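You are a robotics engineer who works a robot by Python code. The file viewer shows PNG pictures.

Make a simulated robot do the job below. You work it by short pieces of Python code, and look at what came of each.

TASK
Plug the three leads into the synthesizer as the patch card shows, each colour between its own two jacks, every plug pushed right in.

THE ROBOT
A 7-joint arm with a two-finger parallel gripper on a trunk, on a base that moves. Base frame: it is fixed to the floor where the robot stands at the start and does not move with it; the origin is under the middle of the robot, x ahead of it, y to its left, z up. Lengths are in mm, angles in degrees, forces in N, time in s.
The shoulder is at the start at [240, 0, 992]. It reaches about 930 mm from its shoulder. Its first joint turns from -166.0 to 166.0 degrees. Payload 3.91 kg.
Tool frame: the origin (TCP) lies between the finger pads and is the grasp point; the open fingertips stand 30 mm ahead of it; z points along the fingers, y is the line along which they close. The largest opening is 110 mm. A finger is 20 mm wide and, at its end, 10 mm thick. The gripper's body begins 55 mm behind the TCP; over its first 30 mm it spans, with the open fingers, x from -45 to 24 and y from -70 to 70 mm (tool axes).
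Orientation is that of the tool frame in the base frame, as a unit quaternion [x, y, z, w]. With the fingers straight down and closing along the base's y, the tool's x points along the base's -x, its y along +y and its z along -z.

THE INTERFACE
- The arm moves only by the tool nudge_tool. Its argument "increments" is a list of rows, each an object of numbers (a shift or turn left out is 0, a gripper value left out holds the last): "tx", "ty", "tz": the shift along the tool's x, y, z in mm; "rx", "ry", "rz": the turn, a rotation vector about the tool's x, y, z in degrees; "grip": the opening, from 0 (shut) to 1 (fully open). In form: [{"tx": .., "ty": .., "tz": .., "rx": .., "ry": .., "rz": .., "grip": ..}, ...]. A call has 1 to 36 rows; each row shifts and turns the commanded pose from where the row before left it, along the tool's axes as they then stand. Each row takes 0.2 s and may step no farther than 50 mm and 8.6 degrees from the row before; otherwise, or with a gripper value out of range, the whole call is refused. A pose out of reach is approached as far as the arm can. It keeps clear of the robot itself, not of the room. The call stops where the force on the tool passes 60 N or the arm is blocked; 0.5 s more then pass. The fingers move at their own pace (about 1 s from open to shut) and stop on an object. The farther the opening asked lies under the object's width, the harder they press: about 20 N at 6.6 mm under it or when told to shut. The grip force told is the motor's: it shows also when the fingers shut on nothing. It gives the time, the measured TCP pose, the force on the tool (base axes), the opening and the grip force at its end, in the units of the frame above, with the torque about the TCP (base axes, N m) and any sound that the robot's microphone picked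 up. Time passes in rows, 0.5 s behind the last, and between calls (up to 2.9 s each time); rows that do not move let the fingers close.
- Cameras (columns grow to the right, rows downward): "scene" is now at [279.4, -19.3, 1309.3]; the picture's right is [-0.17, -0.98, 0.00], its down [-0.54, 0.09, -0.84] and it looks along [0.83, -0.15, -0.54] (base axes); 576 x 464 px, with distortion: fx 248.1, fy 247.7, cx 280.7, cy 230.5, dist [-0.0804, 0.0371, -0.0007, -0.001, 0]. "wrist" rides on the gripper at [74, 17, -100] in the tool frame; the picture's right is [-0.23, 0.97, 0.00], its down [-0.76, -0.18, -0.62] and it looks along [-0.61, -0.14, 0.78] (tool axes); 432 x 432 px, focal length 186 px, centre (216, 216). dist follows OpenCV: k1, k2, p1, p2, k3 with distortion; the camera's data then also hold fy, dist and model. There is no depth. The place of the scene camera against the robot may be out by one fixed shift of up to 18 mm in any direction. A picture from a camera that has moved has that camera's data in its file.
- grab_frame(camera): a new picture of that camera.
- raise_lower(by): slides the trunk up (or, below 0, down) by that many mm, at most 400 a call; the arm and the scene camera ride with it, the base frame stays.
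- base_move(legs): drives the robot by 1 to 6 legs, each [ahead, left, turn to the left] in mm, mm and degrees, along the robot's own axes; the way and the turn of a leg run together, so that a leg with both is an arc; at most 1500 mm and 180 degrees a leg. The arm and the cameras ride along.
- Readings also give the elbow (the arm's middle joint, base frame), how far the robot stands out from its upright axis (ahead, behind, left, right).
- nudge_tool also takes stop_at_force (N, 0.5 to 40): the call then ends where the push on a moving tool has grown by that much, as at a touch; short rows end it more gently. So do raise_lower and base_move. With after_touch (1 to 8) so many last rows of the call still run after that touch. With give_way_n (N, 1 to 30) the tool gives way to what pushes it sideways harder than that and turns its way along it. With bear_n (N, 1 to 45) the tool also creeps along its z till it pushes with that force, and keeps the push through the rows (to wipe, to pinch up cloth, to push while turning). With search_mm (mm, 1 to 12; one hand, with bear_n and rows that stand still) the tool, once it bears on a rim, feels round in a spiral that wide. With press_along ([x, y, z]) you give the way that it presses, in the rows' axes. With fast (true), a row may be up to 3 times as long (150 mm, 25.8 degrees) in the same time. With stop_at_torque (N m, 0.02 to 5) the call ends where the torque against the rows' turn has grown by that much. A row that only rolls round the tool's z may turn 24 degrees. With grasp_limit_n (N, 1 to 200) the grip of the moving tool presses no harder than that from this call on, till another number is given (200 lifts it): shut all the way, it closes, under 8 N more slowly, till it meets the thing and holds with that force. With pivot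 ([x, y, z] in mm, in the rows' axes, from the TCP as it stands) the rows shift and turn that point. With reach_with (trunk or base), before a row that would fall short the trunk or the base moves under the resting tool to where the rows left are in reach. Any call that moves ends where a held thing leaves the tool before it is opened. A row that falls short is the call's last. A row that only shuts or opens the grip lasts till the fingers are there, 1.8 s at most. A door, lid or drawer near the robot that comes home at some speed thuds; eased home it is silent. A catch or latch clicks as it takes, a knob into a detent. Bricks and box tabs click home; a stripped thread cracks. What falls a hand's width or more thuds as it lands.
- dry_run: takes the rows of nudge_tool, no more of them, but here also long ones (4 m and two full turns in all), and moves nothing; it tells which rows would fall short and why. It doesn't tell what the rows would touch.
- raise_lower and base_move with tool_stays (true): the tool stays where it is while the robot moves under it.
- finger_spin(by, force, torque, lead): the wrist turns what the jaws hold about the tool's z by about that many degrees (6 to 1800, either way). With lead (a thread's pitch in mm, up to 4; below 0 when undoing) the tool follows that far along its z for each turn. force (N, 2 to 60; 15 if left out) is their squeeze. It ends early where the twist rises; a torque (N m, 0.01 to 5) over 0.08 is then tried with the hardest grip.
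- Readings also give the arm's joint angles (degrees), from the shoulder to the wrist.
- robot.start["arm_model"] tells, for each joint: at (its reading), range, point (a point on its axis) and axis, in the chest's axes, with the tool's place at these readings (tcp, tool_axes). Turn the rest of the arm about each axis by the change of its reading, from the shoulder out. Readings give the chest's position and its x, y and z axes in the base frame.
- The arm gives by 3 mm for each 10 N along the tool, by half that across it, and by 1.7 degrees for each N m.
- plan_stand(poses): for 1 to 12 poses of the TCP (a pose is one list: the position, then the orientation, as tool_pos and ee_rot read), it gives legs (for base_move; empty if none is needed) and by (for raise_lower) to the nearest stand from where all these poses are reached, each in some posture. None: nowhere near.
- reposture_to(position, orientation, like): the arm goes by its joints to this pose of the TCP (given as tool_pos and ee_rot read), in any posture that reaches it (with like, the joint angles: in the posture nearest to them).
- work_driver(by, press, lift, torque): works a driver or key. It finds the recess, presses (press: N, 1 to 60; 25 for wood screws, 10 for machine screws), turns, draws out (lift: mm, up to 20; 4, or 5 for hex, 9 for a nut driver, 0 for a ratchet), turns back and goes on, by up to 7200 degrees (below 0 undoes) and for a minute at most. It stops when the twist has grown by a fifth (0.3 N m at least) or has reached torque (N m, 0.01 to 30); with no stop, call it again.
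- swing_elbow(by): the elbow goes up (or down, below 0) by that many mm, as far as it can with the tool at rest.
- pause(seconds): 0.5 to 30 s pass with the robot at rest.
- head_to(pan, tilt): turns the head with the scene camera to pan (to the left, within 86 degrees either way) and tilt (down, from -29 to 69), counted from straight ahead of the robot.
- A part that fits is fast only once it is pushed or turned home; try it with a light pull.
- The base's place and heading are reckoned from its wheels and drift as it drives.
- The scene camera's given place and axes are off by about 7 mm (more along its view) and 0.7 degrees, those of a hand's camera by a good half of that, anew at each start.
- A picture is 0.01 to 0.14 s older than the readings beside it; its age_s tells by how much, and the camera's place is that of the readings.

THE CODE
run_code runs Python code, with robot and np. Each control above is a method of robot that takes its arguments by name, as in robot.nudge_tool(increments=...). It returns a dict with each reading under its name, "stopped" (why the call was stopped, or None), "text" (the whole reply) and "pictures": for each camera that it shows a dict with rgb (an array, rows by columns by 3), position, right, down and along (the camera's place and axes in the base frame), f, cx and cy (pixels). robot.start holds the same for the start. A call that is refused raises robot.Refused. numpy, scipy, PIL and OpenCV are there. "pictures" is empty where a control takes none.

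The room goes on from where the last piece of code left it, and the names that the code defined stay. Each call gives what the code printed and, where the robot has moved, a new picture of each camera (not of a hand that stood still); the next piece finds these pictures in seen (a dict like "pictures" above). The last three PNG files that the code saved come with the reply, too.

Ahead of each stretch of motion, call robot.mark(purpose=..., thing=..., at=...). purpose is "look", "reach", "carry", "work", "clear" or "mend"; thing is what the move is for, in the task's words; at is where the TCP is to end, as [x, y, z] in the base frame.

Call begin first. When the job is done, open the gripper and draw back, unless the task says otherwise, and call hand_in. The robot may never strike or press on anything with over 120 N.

Request:
begin()

```text
The code runs in /workdir/runs/start0.
time: 0.0
tool_pos: [556.0, -4.0, 1043.2]
ee_rot: [0.0, 1.0, 0.0, 0.0]
wrist_force: [0.7, -0.8, -0.3]
wrist_torque: [0.01, -0.01, 0.01]
grip_width: 109.9
gripper_force: 0.0
joint angles: [-64.4, 105.2, 53.3, 122.7, 55.5, 110.1, 110.3]
elbow: [411.6, 296.9, 1107.0]
trunk travel left (down, up): [-507.0, 176.0]
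robot x, y, heading: [2.3, -1.1, 0.0]
stands out: [602.0, 340.0, 363.0, 340.0]
chest position: [141.0, -0.7, 992.7]
chest axes: [[1.0, 0.0, 0.0], [0.0, 1.0, 0.0], [0.0, 0.0, 1.0]]
head pan, tilt: [-10.0, 33.0]
at 0 s; pictures: scene, wrist
```

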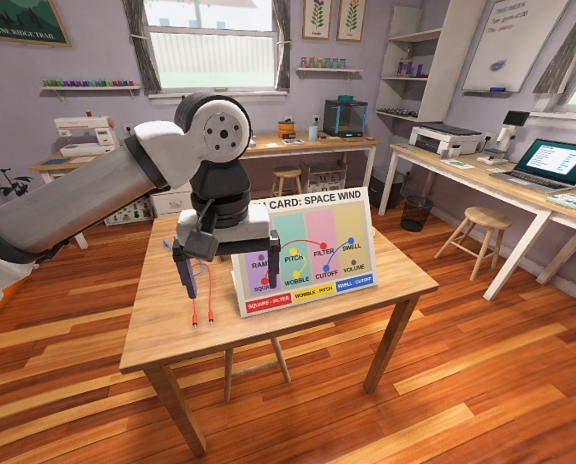

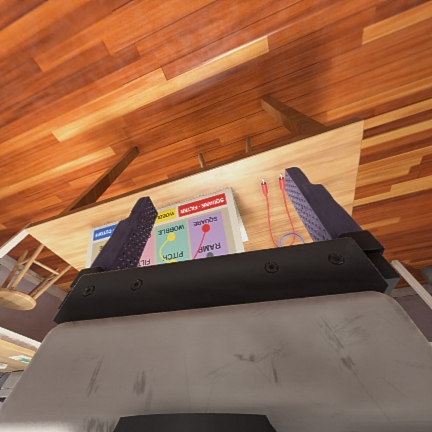

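```python
from PIL import Image
import cv2
s=robot.start
print(s.keys())
print(s['arm_model'])
for k,p in s['pictures'].items():
    print(k,{a:b for a,b in p.items() if a!='rgb'})
def save(p,name,box=None,sc=2):
    im=Image.fromarray(np.asarray(p['rgb']).astype('uint8'))
    if box: im=im.crop(box)
    im=im.resize((int(im.width*sc),int(im.height*sc)),Image.LANCZOS); im.save(name)
save(s['pictures']['scene'],'a.png',(110,160,450,400),4)
save(s['pictures']['wrist'],'b.png',(60,110,380,300),4)
```

```text
dict_keys(['stopped', 'text', 'time', 'tool_pos', 'ee_rot', 'wrist_force', 'wrist_torque', 'grip_width', 'gripper_force', 'joint angles', 'elbow', 'trunk travel left (down, up)', 'robot x, y, heading', 'stands out', 'chest position', 'chest axes', 'head pan, tilt', 'pictures', 'arm_model'])
{'at': [-64.4, 105.18, 53.33, 122.73, 55.5, 110.06, 110.31], 'range': [[-164.0, 164.0], [-66.0, 124.0], [-147.0, 147.0], [2.0, 147.0], [-164.0, 164.0], [-115.0, 115.0], [-172.0, 172.0]], 'point': [[100.0, 0.0, 100.0], [100.0, 0.0, 0.0], [145.0, 94.0, 28.3], [273.2, 296.1, 114.6], [335.7, 211.2, 172.9], [415.6, -4.4, 257.0], [415.6, -4.4, 187.0]], 'axis': [[0.0, 0.0, -1.0], [0.9019, -0.432, 0.0], [0.4169, 0.8704, 0.2619], [0.6293, -0.0685, -0.7741], [0.3263, -0.8807, 0.3433], [0.9377, 0.3474, -0.0001], [0.0, -0.0004, -1.0]], 'slides': [False, False, False, False, False, False, False], 'tcp': [415.6, -4.5, 52.0], 'tool_axes': [[-1.0, -0.0003, 0.0], [-0.0003, 1.0, -0.0004], [0.0, -0.0004, -1.0]]}
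scene {'position': array([ 279.4,  -19.3, 1309.3]), 'right': array([-0.1731, -0.9849,  0.    ]), 'down': array([-0.5365,  0.0943, -0.8386]), 'along': array([ 0.8259, -0.1452, -0.5447]), 'f': 248.1, 'cx': 280.7, 'cy': 230.5, 'fy': 247.7, 'dist': array([-0.0804,  0.0371, -0.0007, -0.001 ,  0.    ]), 'model': 'radial', 'age_s': 0.023}
wrist {'position': array([ 481.6,   12.5, 1143. ]), 'right': array([ 2.272e-01,  9.738e-01, -5.000e-04]), 'down': array([ 0.7613, -0.1774,  0.6236]), 'along': array([ 0.6072, -0.142 , -0.7818]), 'f': 186.3, 'cx': 216.0, 'cy': 216.0, 'age_s': 0.017}
at 0 s; pictures: a.png, b.png
```

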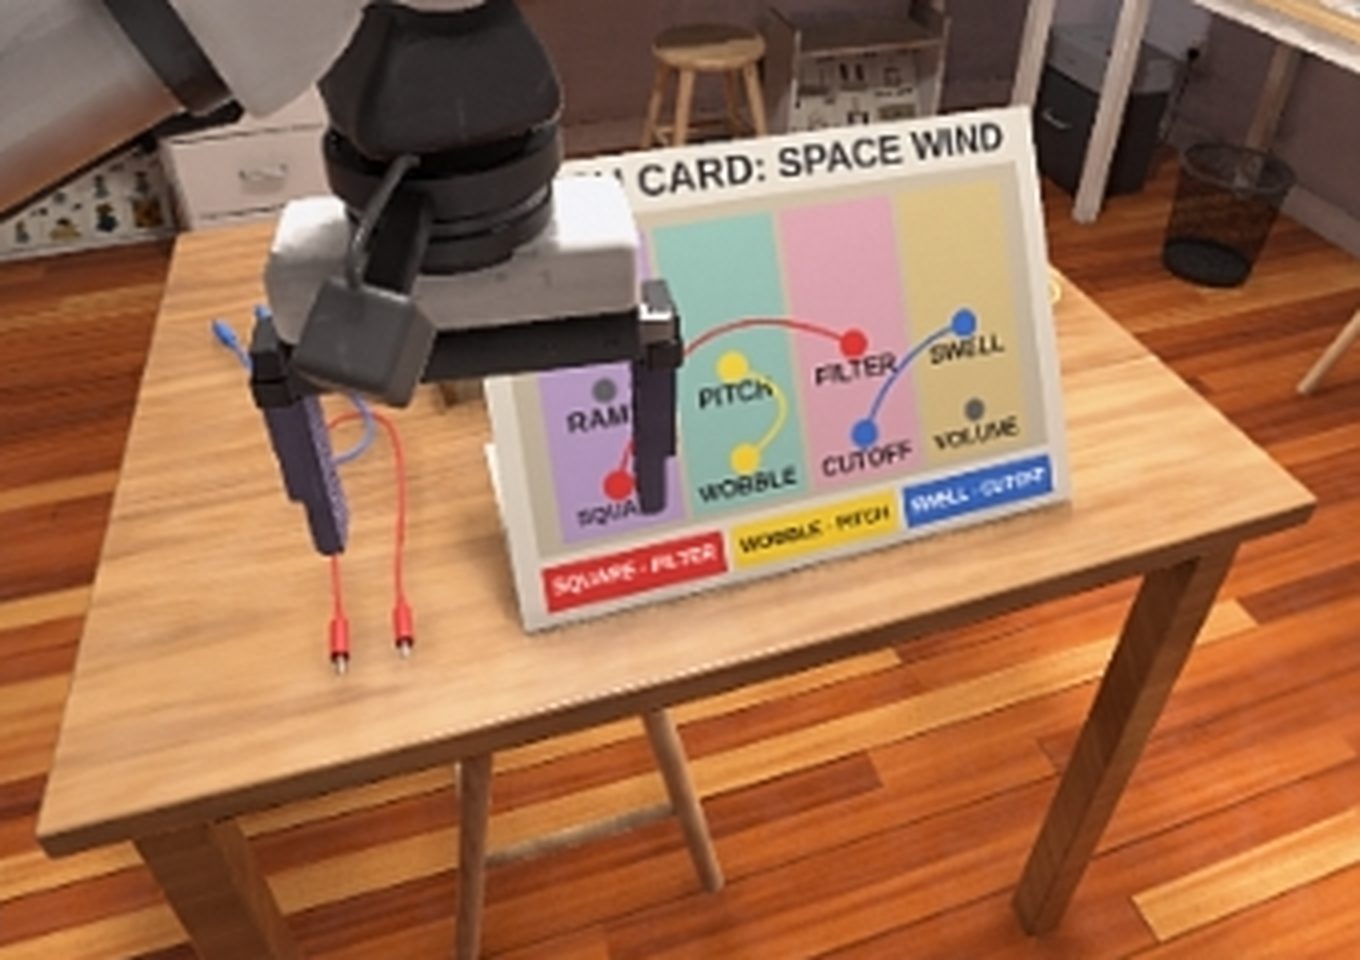

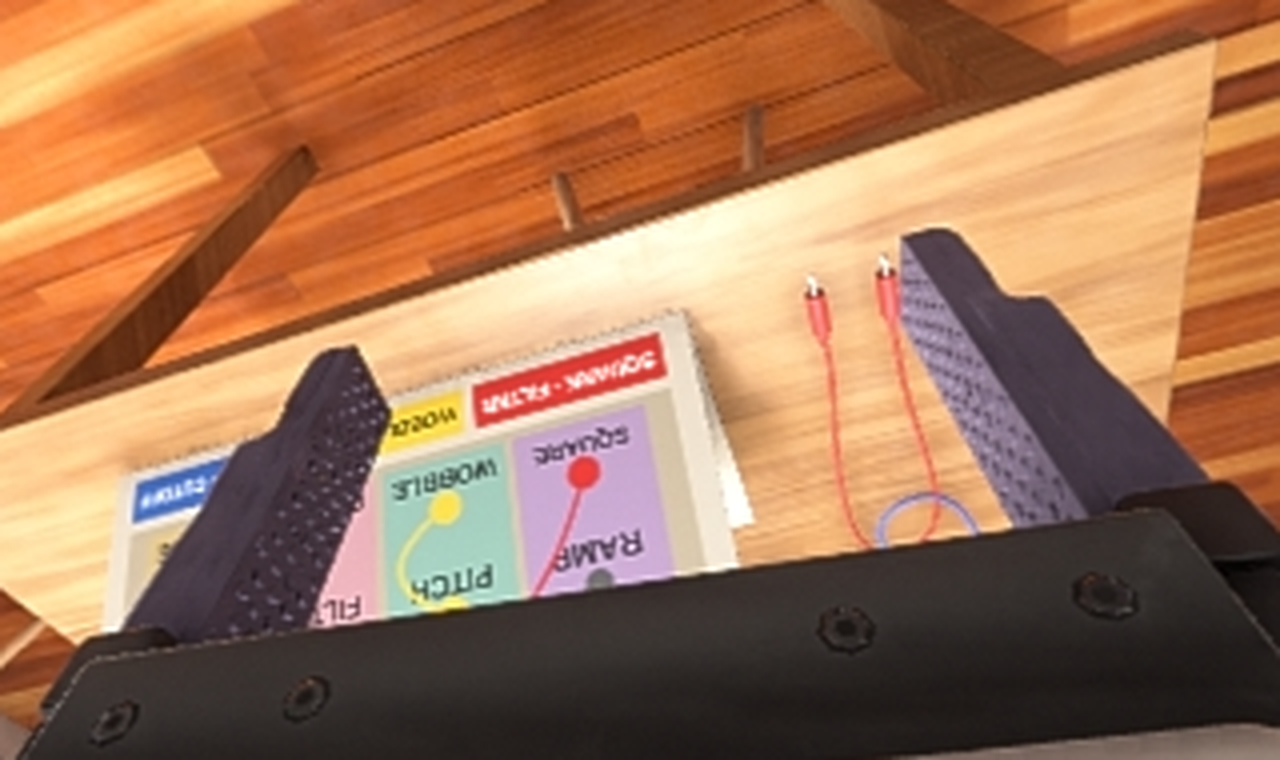

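```python
from scipy.spatial.transform import Rotation as R
def ray(p,u,v):
    fx=p['f']; fy=p.get('fy',fx)
    if 'dist' in p and p['dist'] is not None:
        K=np.array([[fx,0,p['cx']],[0,fy,p['cy']],[0,0,1.]])
        x,y=cv2.undistortPointsIter(np.array([[[u,v]]],float),K,np.array(p['dist'],float),None,None,(3,100,1e-9))[0,0]
    else:
        x=(u-p['cx'])/fx; y=(v-p['cy'])/fy
    d=np.array(p['along'])+x*np.array(p['right'])+y*np.array(p['down'])
    return np.array(p['position'],float), d/np.linalg.norm(d)
def onz(p,u,v,z):
    o,d=ray(p,u,v); return o+d*(z-o[2])/d[2]
def tri(obs):
    A=np.zeros((3,3));b=np.zeros(3);rs=[ray(*o) for o in obs]
    for o,d in rs:
        M=np.eye(3)-np.outer(d,d);A+=M;b+=M@o
    X=np.linalg.solve(A,b)
    return X,[round(float(np.linalg.norm(np.cross(X-o,d))),1) for o,d in rs]
def proj(p,X):
    d=np.array(X,float)-p['position']; z=d@p['along']; x=d@p['right']/z; y=d@p['down']/z
    if 'dist' in p and p['dist'] is not None:
        k1,k2,p1,p2,k3=p['dist']; r2=x*x+y*y; c=1+k1*r2+k2*r2**2+k3*r2**3
        x,y=x*c+2*p1*x*y+p2*(r2+2*x*x), y*c+p1*(r2+2*y*y)+2*p2*x*y
    return np.array([p['cx']+p['f']*x,p['cy']+p.get('fy',p['f'])*y])
np.set_printoptions(precision=1,suppress=True)
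S0=s['pictures']['scene'];W0=s['pictures']['wrist']
a=lambda x,y:(S0,110+x/4-.5,160+y/4-.5); b=lambda x,y:(W0,60+x/4-.5,110+y/4-.5)
for n,A,B in [('red1',(340,657),(885,272)),('red2',(404,641),(814,293)),('card LL',(526,630),(683,312)),('table FL',(38,835),(1215,42)),('cardLR',(1070,500),(122,475)),('wobble',(745,458),(445,507))]:
    print(n,tri([a(*A),b(*B)]))
for z in (740,760):
  for n,A in [('FL',(38,835)),('FR',(1315,500)),('BL',(178,235)),('R',(1055,265)),('wood',(440,410)),('blue',(222,330))]:
    print(z,n,onz(*a(*A),z))
```

```text
red1 (array([685.9, 113.2, 791.3]), [10.4, 10.4])
red2 (array([667.4,  69.6, 825.4]), [9.2, 9.2])
card LL (array([655.9,   2.9, 836.8]), [5.2, 5.2])
table FL (array([641.4, 306.4, 709. ]), [9.6, 9.6])
cardLR (array([ 726.7, -379.6,  790.5]), [4.9, 4.9])
wobble (array([ 712.5, -132. ,  888.5]), [3.7, 3.7])
740 FL [628.5 299.5 740. ]
740 FR [ 738.1 -617.   740. ]
740 BL [1347.3  390.7  740. ]
740 R [1109.8 -578.2  740. ]
740 wood [978.1  77.7 740. ]
740 blue [1139.1  297.8  740. ]
760 FL [616.2 288.3 760. ]
760 FR [ 722. -596.  760.]
760 BL [1309.7  376.3  760. ]
760 R [1080.6 -558.5  760. ]
760 wood [953.5  74.3 760. ]
760 blue [1108.9  286.7  760. ]
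at 0 s; pictures: none, as the robot has not moved
```

```python
robot.mark(purpose="look",thing="synthesizer behind the patch card",at=[556,-4,1213])
r=robot.raise_lower(by=170)
print(r['text'])
S1=robot.grab_frame(camera='scene')['pictures']['scene'];W1=robot.grab_frame(camera='wrist')['pictures']['wrist']
save(S1,'a.png',(110,190,450,430),4)
```

```text
time: 2.8
tool_pos: [555.4, -4.5, 1212.3]
ee_rot: [0.0, 1.0, 0.0, 0.0]
wrist_force: [-0.5, 0.1, 0.2]
wrist_torque: [0.02, 0.01, 0.0]
grip_width: 109.9
gripper_force: 0.0
joint angles: [-64.4, 105.0, 53.5, 122.9, 55.6, 110.0, 110.3]
elbow: [413.8, 298.4, 1274.6]
trunk travel left (down, up): [-677.0, 6.0]
robot x, y, heading: [2.3, -1.1, 0.0]
stands out: [603.0, 340.0, 363.0, 340.0]
chest position: [141.2, -1.1, 1162.1]
chest axes: [[1.0, 0.0, -0.0002], [0.0, 1.0, 0.0], [0.0002, 0.0, 1.0]]
head pan, tilt: [-10.0, 33.0]
at 3 s; pictures: scene, wrist, a.png
```

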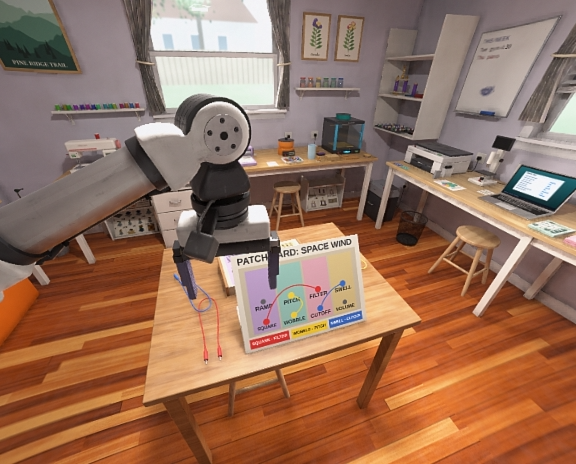

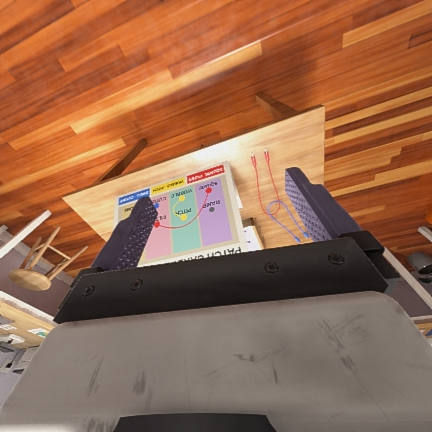

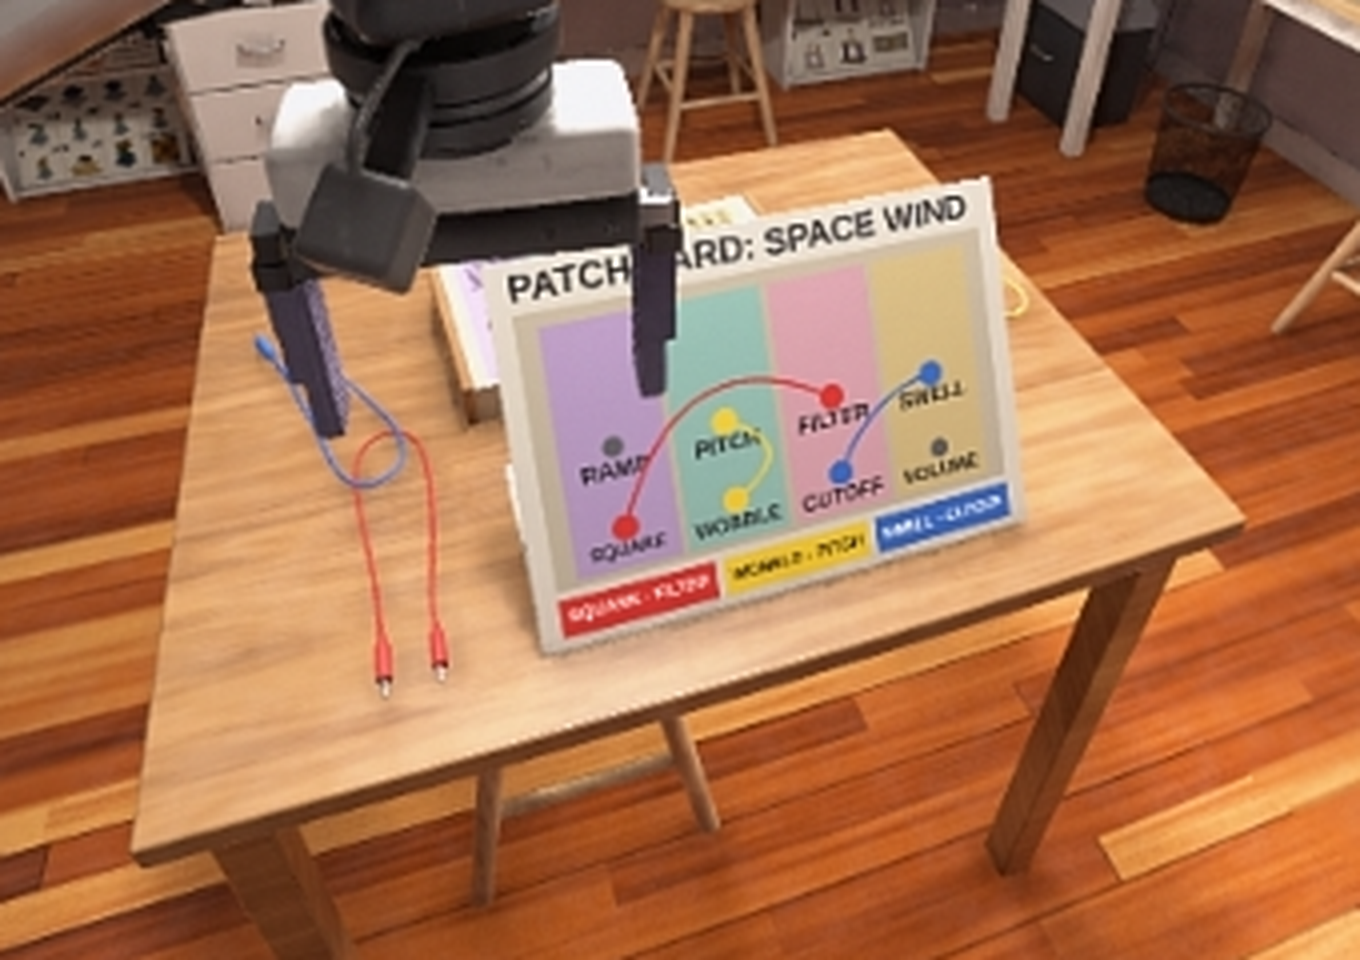

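```python
c=lambda x,y:(S1,110+x/4-.5,190+y/4-.5)
for n,A,B in [('red1',(340,657),(385,681)),('red2',(404,641),(441,665)),('card LL',(526,630),(545,652)),('table FL',(38,835),(132,851)),('cardLR',(1070,500),(1025,522)),('cardTR',(1030,107),(989,178)),('FR',(1315,500),(1245,520)),('BL',(178,235),(217,238)),('blue',(222,330),(264,346)),('synth',(440,410),(467,425)),('stool',(467,958),(484,903))]:
    print(n,tri([a(*A),c(*B)]))
save(W1,'b.png',(60,100,380,290),4)
```

```text
red1 (array([701.5, 129.9, 771.9]), [0.7, 0.7])
red2 (array([706.9,  89.5, 773.1]), [0.3, 0.3])
card LL (array([710.5,  12.2, 763.4]), [0.8, 0.8])
table FL (array([618. , 291. , 756.2]), [0.8, 0.8])
cardLR (array([ 751.7, -398.3,  769.2]), [0.3, 0.3])
cardTR (array([ 904.7, -387.2, 1024.4]), [1.3, 1.3])
FR (array([ 719.7, -592.8,  763. ]), [0.1, 0.1])
BL (array([1296.5,  371.4,  767. ]), [0.2, 0.2])
blue (array([1078.3,  276. ,  780.1]), [0.5, 0.5])
synth (array([963.7,  74.7, 751.8]), [1.1, 1.1])
stool (array([775. , 128.6, 154.1]), [1.1, 1.1])
at 3 s; pictures: b.png
```

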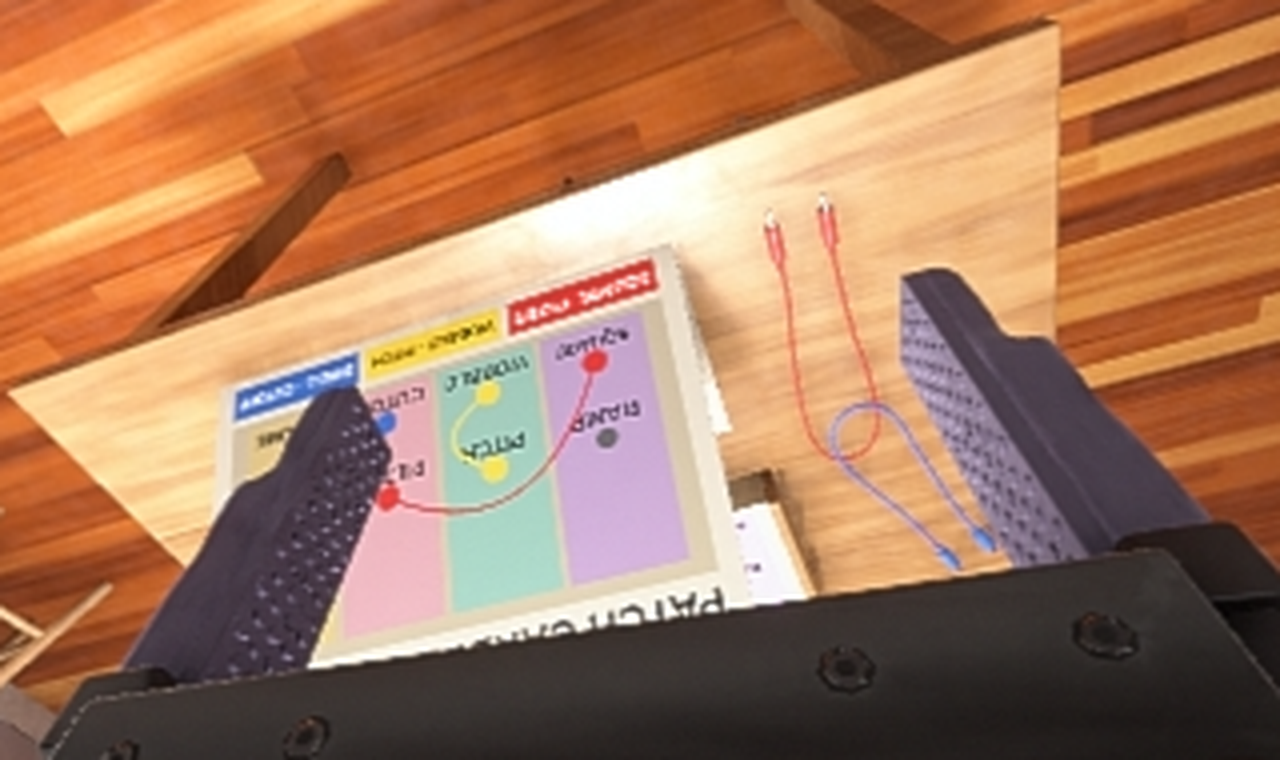

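```python
def topview(p,z,xr,yr,res,name=None,grid=100):
    xs=np.arange(xr[1],xr[0],-res); ys=np.arange(yr[1],yr[0],-res)
    Y,X=np.meshgrid(ys,xs); P=np.stack([X,Y,np.full_like(X,z,dtype=float)],-1)-p['position']
    zz=P@p['along']; x=P@p['right']/zz; y=P@p['down']/zz
    bad=(zz<=0)|(x*x+y*y>3.2)
    if 'dist' in p and p['dist'] is not None:
        k1,k2,p1,p2,k3=p['dist']; r2=x*x+y*y; c=1+k1*r2+k2*r2**2+k3*r2**3
        x,y=x*c+2*p1*x*y+p2*(r2+2*x*x), y*c+p1*(r2+2*y*y)+2*p2*x*y
    u=(p['cx']+p['f']*x).astype('f4'); v=(p['cy']+p.get('fy',p['f'])*y).astype('f4'); u[bad]=-9
    im=cv2.remap(np.asarray(p['rgb']).astype('uint8'),u,v,cv2.INTER_CUBIC)
    if grid:
        for gx in np.arange(np.ceil(xr[0]/grid)*grid,xr[1],grid):
            r_=int((xr[1]-gx)/res); cv2.putText(im,str(int(gx)),(2,r_-2),0,.45,(0,255,255),1)
            for gy in np.arange(np.ceil(yr[0]/grid)*grid,yr[1],grid):
                c_=int((yr[1]-gy)/res); cv2.drawMarker(im,(c_,r_),(0,255,255),0,7,1)
        for gy in np.arange(np.ceil(yr[0]/grid)*grid,yr[1],grid):
            c_=int((yr[1]-gy)/res); cv2.putText(im,str(int(gy)),(c_-10,12),0,.45,(0,255,255),1)
    if name: Image.fromarray(im).save(name)
    return im
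topview(S1,0,(0,4000),(-2500,2500),4,'a.png',500)
topview(S1,767,(550,1450),(-650,450),1,'b.png',100);
```

```text
at 3 s; pictures: a.png, b.png
```

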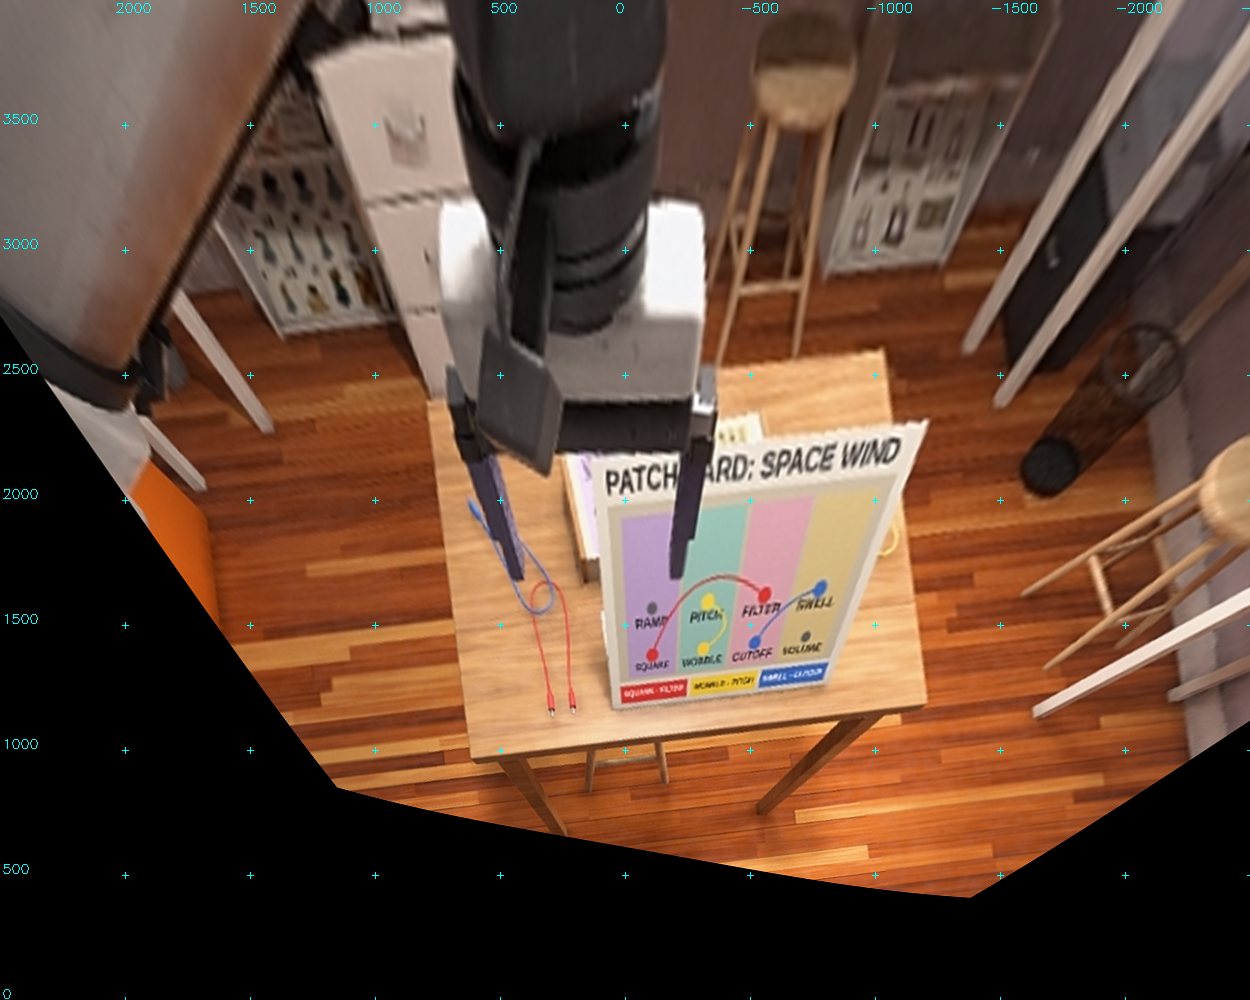

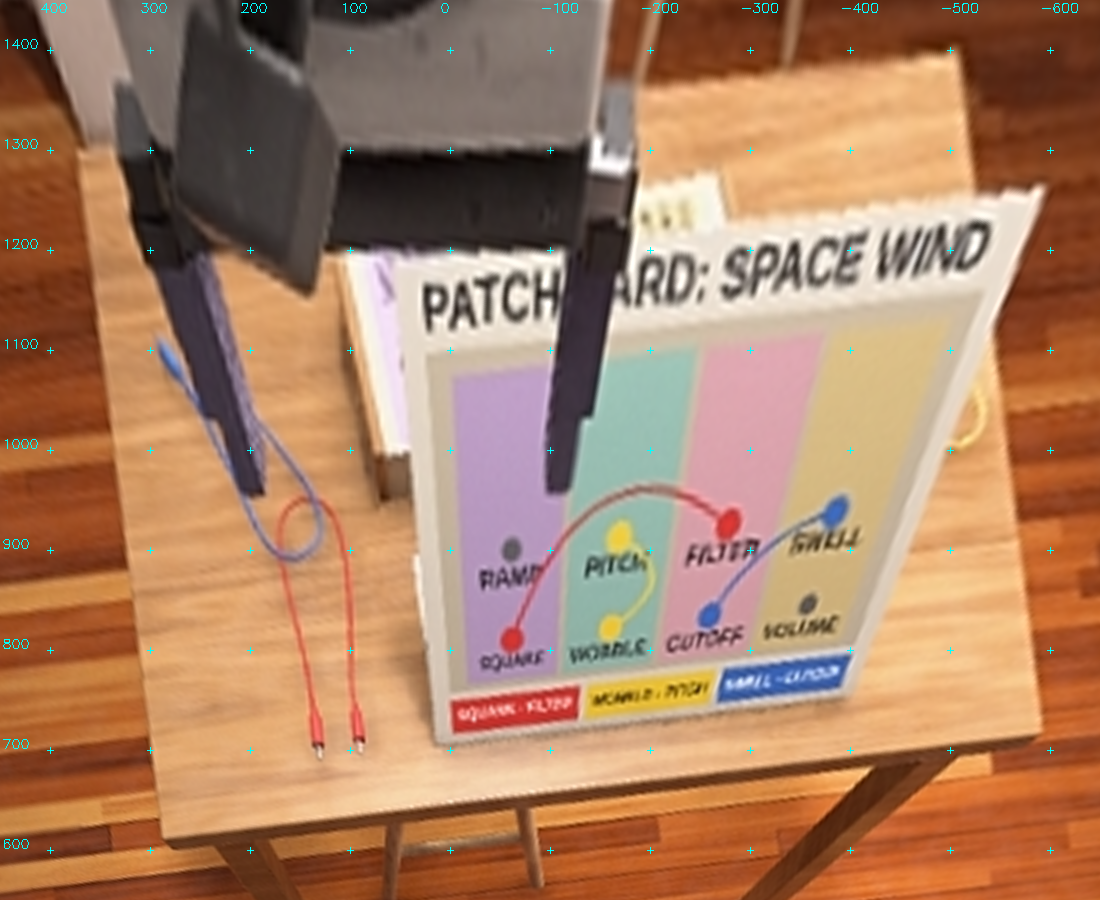

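```python
robot.mark(purpose="look",thing="floor on the way round the table",at=[555,-4,1212])
r=robot.head_to(pan=45,tilt=50)
S2=robot.grab_frame(camera='scene')['pictures']['scene']
topview(S2,0,(-1000,3000),(-1500,2500),4,'a.png',500);
```

```text
at 4 s; pictures: scene, wrist, a.png
```

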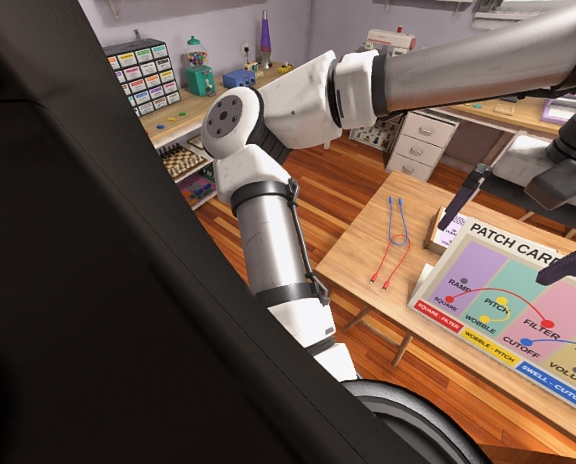

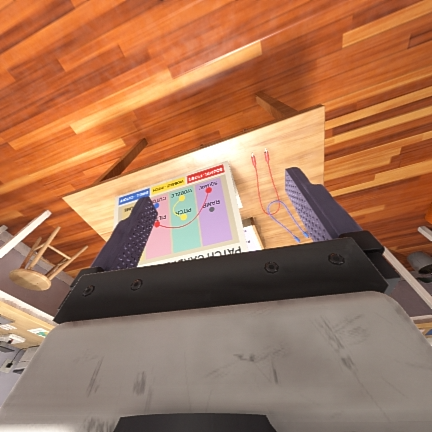

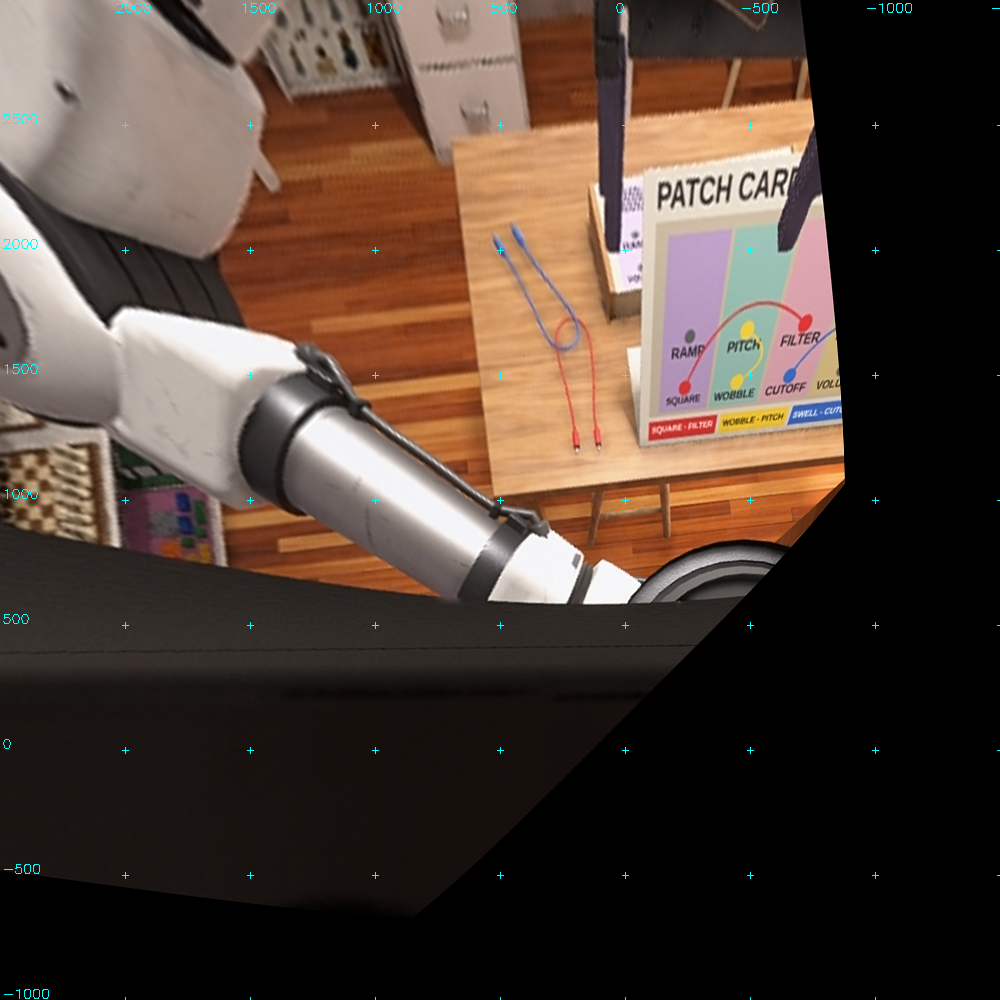

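```python
topview(W1,0,(-1000,3000),(-1500,2500),5,'a.png',500)
save(S2,'b.png',(350,180,500,310),7)
print({a_:b_ for a_,b_ in S2.items() if a_!='rgb'})
am=s['arm_model']; Q0=np.array(am['at']); RNG=np.array(am['range']); PT=np.array(am['point']); AX=np.array(am['axis']); AX/=np.linalg.norm(AX,axis=1)[:,None]
TCP0=np.array(am['tcp']); TA0=np.array(am['tool_axes']).T
def rot(ax,deg):
    t=np.radians(deg);K=np.array([[0,-ax[2],ax[1]],[ax[2],0,-ax[0]],[-ax[1],ax[0],0]]);return np.eye(3)+np.sin(t)*K+(1-np.cos(t))*K@K
def fk(q):
    Rm=np.eye(3);t=np.zeros(3);ps=[];axs=[]
    for i in range(7):
        ps.append(Rm@PT[i]+t);axs.append(Rm@AX[i])
        Ri=rot(AX[i],q[i]-Q0[i]); t=t+Rm@(PT[i]-Ri@PT[i]); Rm=Rm@Ri
    return Rm@TCP0+t,Rm@TA0,np.array(ps),np.array(axs)
print(fk(r['joint angles'])[0]+r['chest position'],r['tool_pos'])
```

```text
{'position': array([ 236.3,   66.3, 1449.6]), 'right': array([ 0.7, -0.7,  0. ]), 'down': array([-0.5, -0.5, -0.6]), 'along': array([ 0.5,  0.5, -0.8]), 'f': 248.1, 'cx': 280.7, 'cy': 230.5, 'fy': 247.7, 'dist': array([-0.1,  0. , -0. , -0. ,  0. ]), 'model': 'radial', 'age_s': 0.02}
[ 556.8   -5.6 1213.5] [555.4, -4.6, 1213.2]
at 4 s; pictures: a.png, b.png
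```

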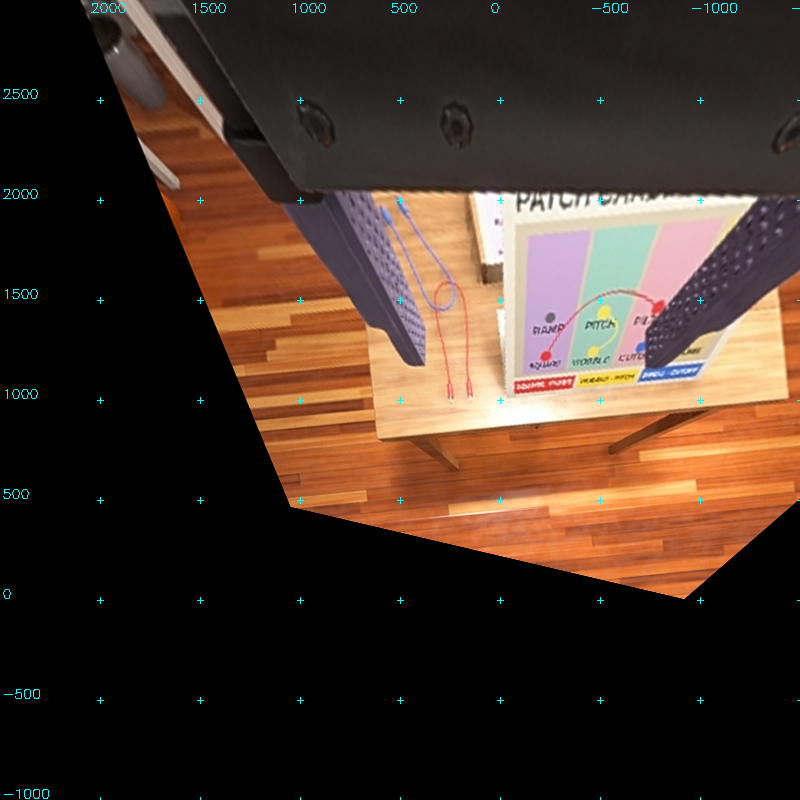

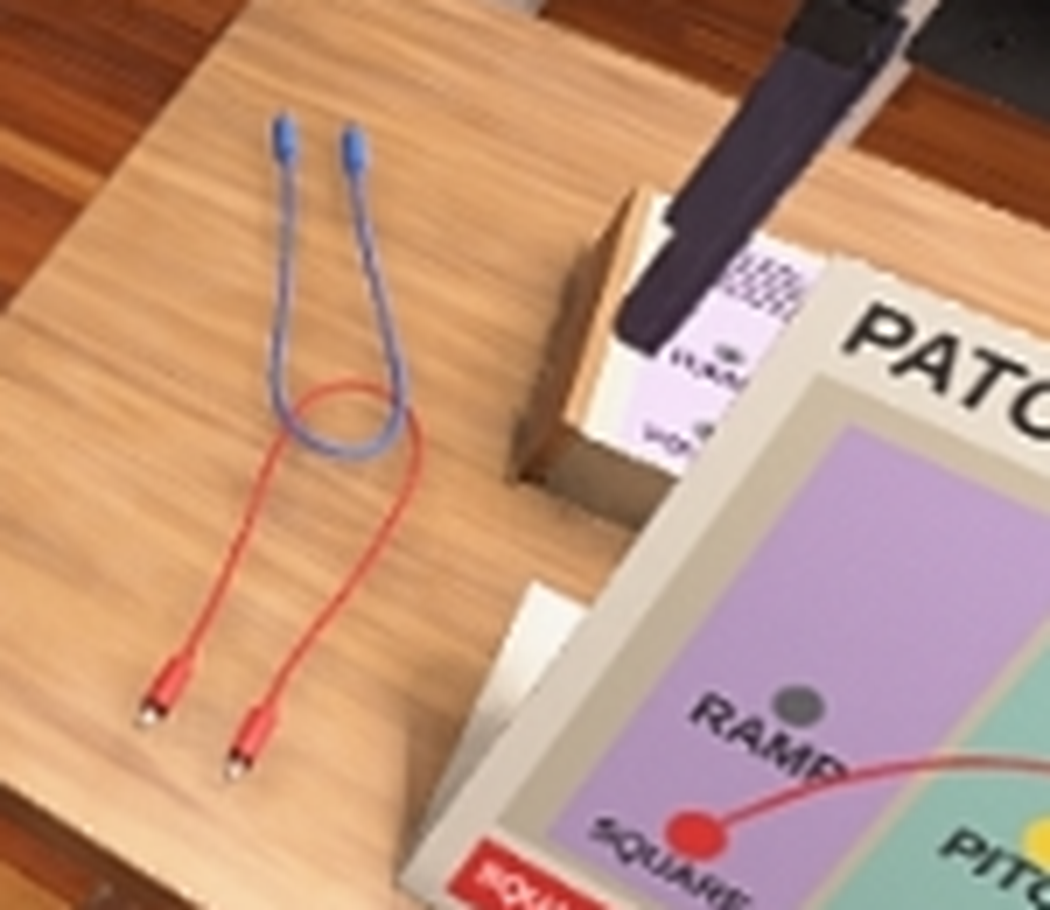

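```python
robot.mark(purpose="reach",thing="leads and synthesizer, round the table",at=[765,325,1212])
r=robot.base_move(legs=[[85,220,6.7],[0,865,-90],[0,150,0]])
print(r['text'])
S3=robot.grab_frame(camera='scene')['pictures']['scene'];W3=robot.grab_frame(camera='wrist')['pictures']['wrist']
topview(S3,0,(0,3500),(-2000,1500),4,'a.png',500)
topview(S3,815,(600,1400),(-600,400),1,'b.png',100);
```

```text
time: 15.2
tool_pos: [753.1, 303.0, 1214.6]
ee_rot: [0.67, 0.743, 0.0, -0.001]
wrist_force: [0.7, -0.6, 0.4]
wrist_torque: [-0.03, 0.04, 0.0]
grip_width: 109.9
gripper_force: 0.1
joint angles: [-64.4, 105.1, 53.4, 122.8, 55.6, 110.0, 110.3]
elbow: [1038.7, 474.0, 1276.7]
trunk travel left (down, up): [-678.0, 5.0]
robot x, y, heading: [696.4, 856.5, -84.2]
stands out: [602.0, 340.0, 363.0, 340.0]
chest position: [713.7, 715.7, 1162.5]
chest axes: [[0.1024, -0.9947, 0.0], [0.9947, 0.1024, -0.0004], [0.0004, 0.0, 1.0]]
head pan, tilt: [45.0, 50.1]
cut short: leg 2
at 15 s; pictures: scene, wrist, a.png, b.png
```

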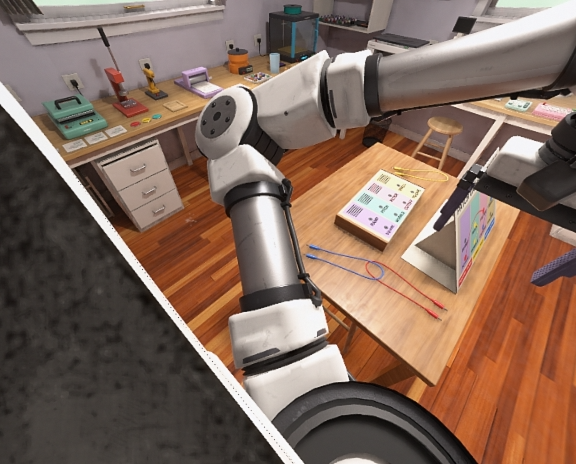

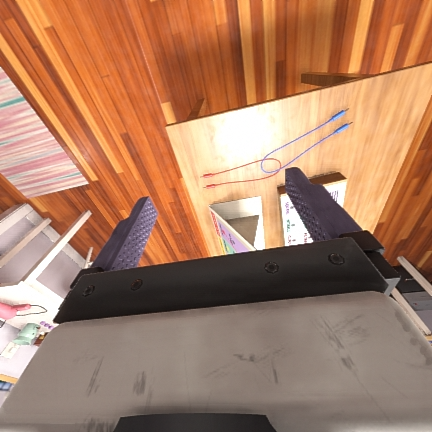

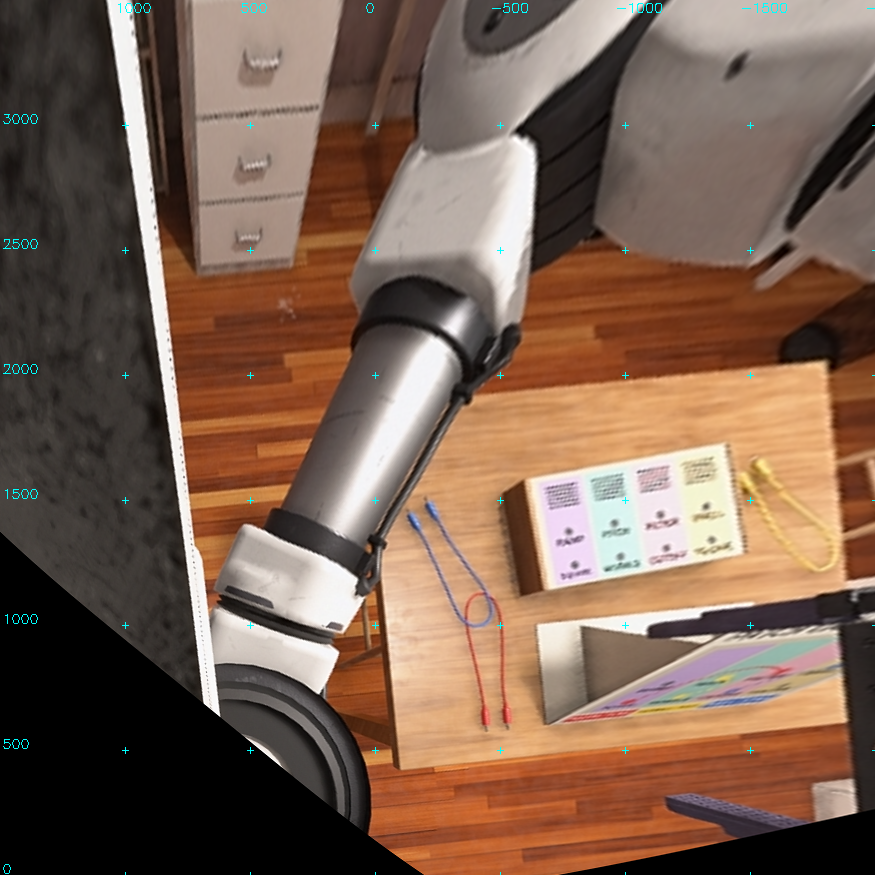

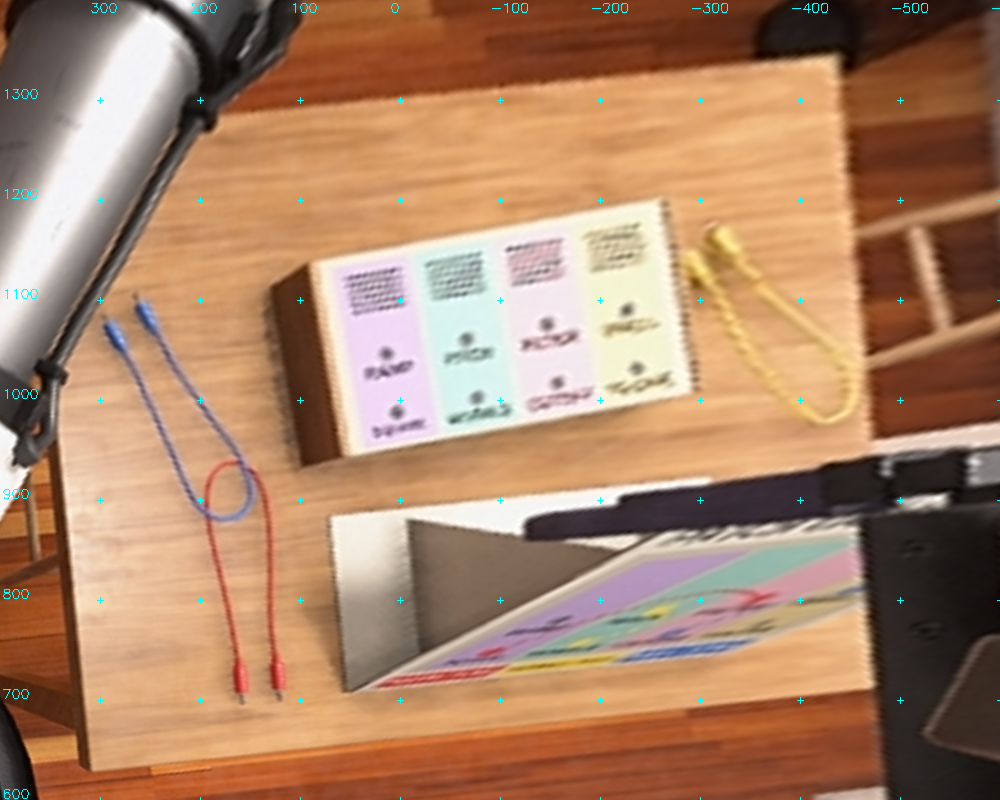

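```python
def avg(cam,n=6):
    ps=[robot.grab_frame(camera=cam)['pictures'][cam] for _ in range(n)]
    p=dict(ps[-1]); p['rgb']=np.mean([np.asarray(q['rgb'],float) for q in ps],0).round().astype('uint8'); return p
save(S3,'a.png',(320,140,480,270),8)
save(W3,'b.png',(190,90,370,260),6)
```

```text
at 15 s; pictures: a.png, b.png
```

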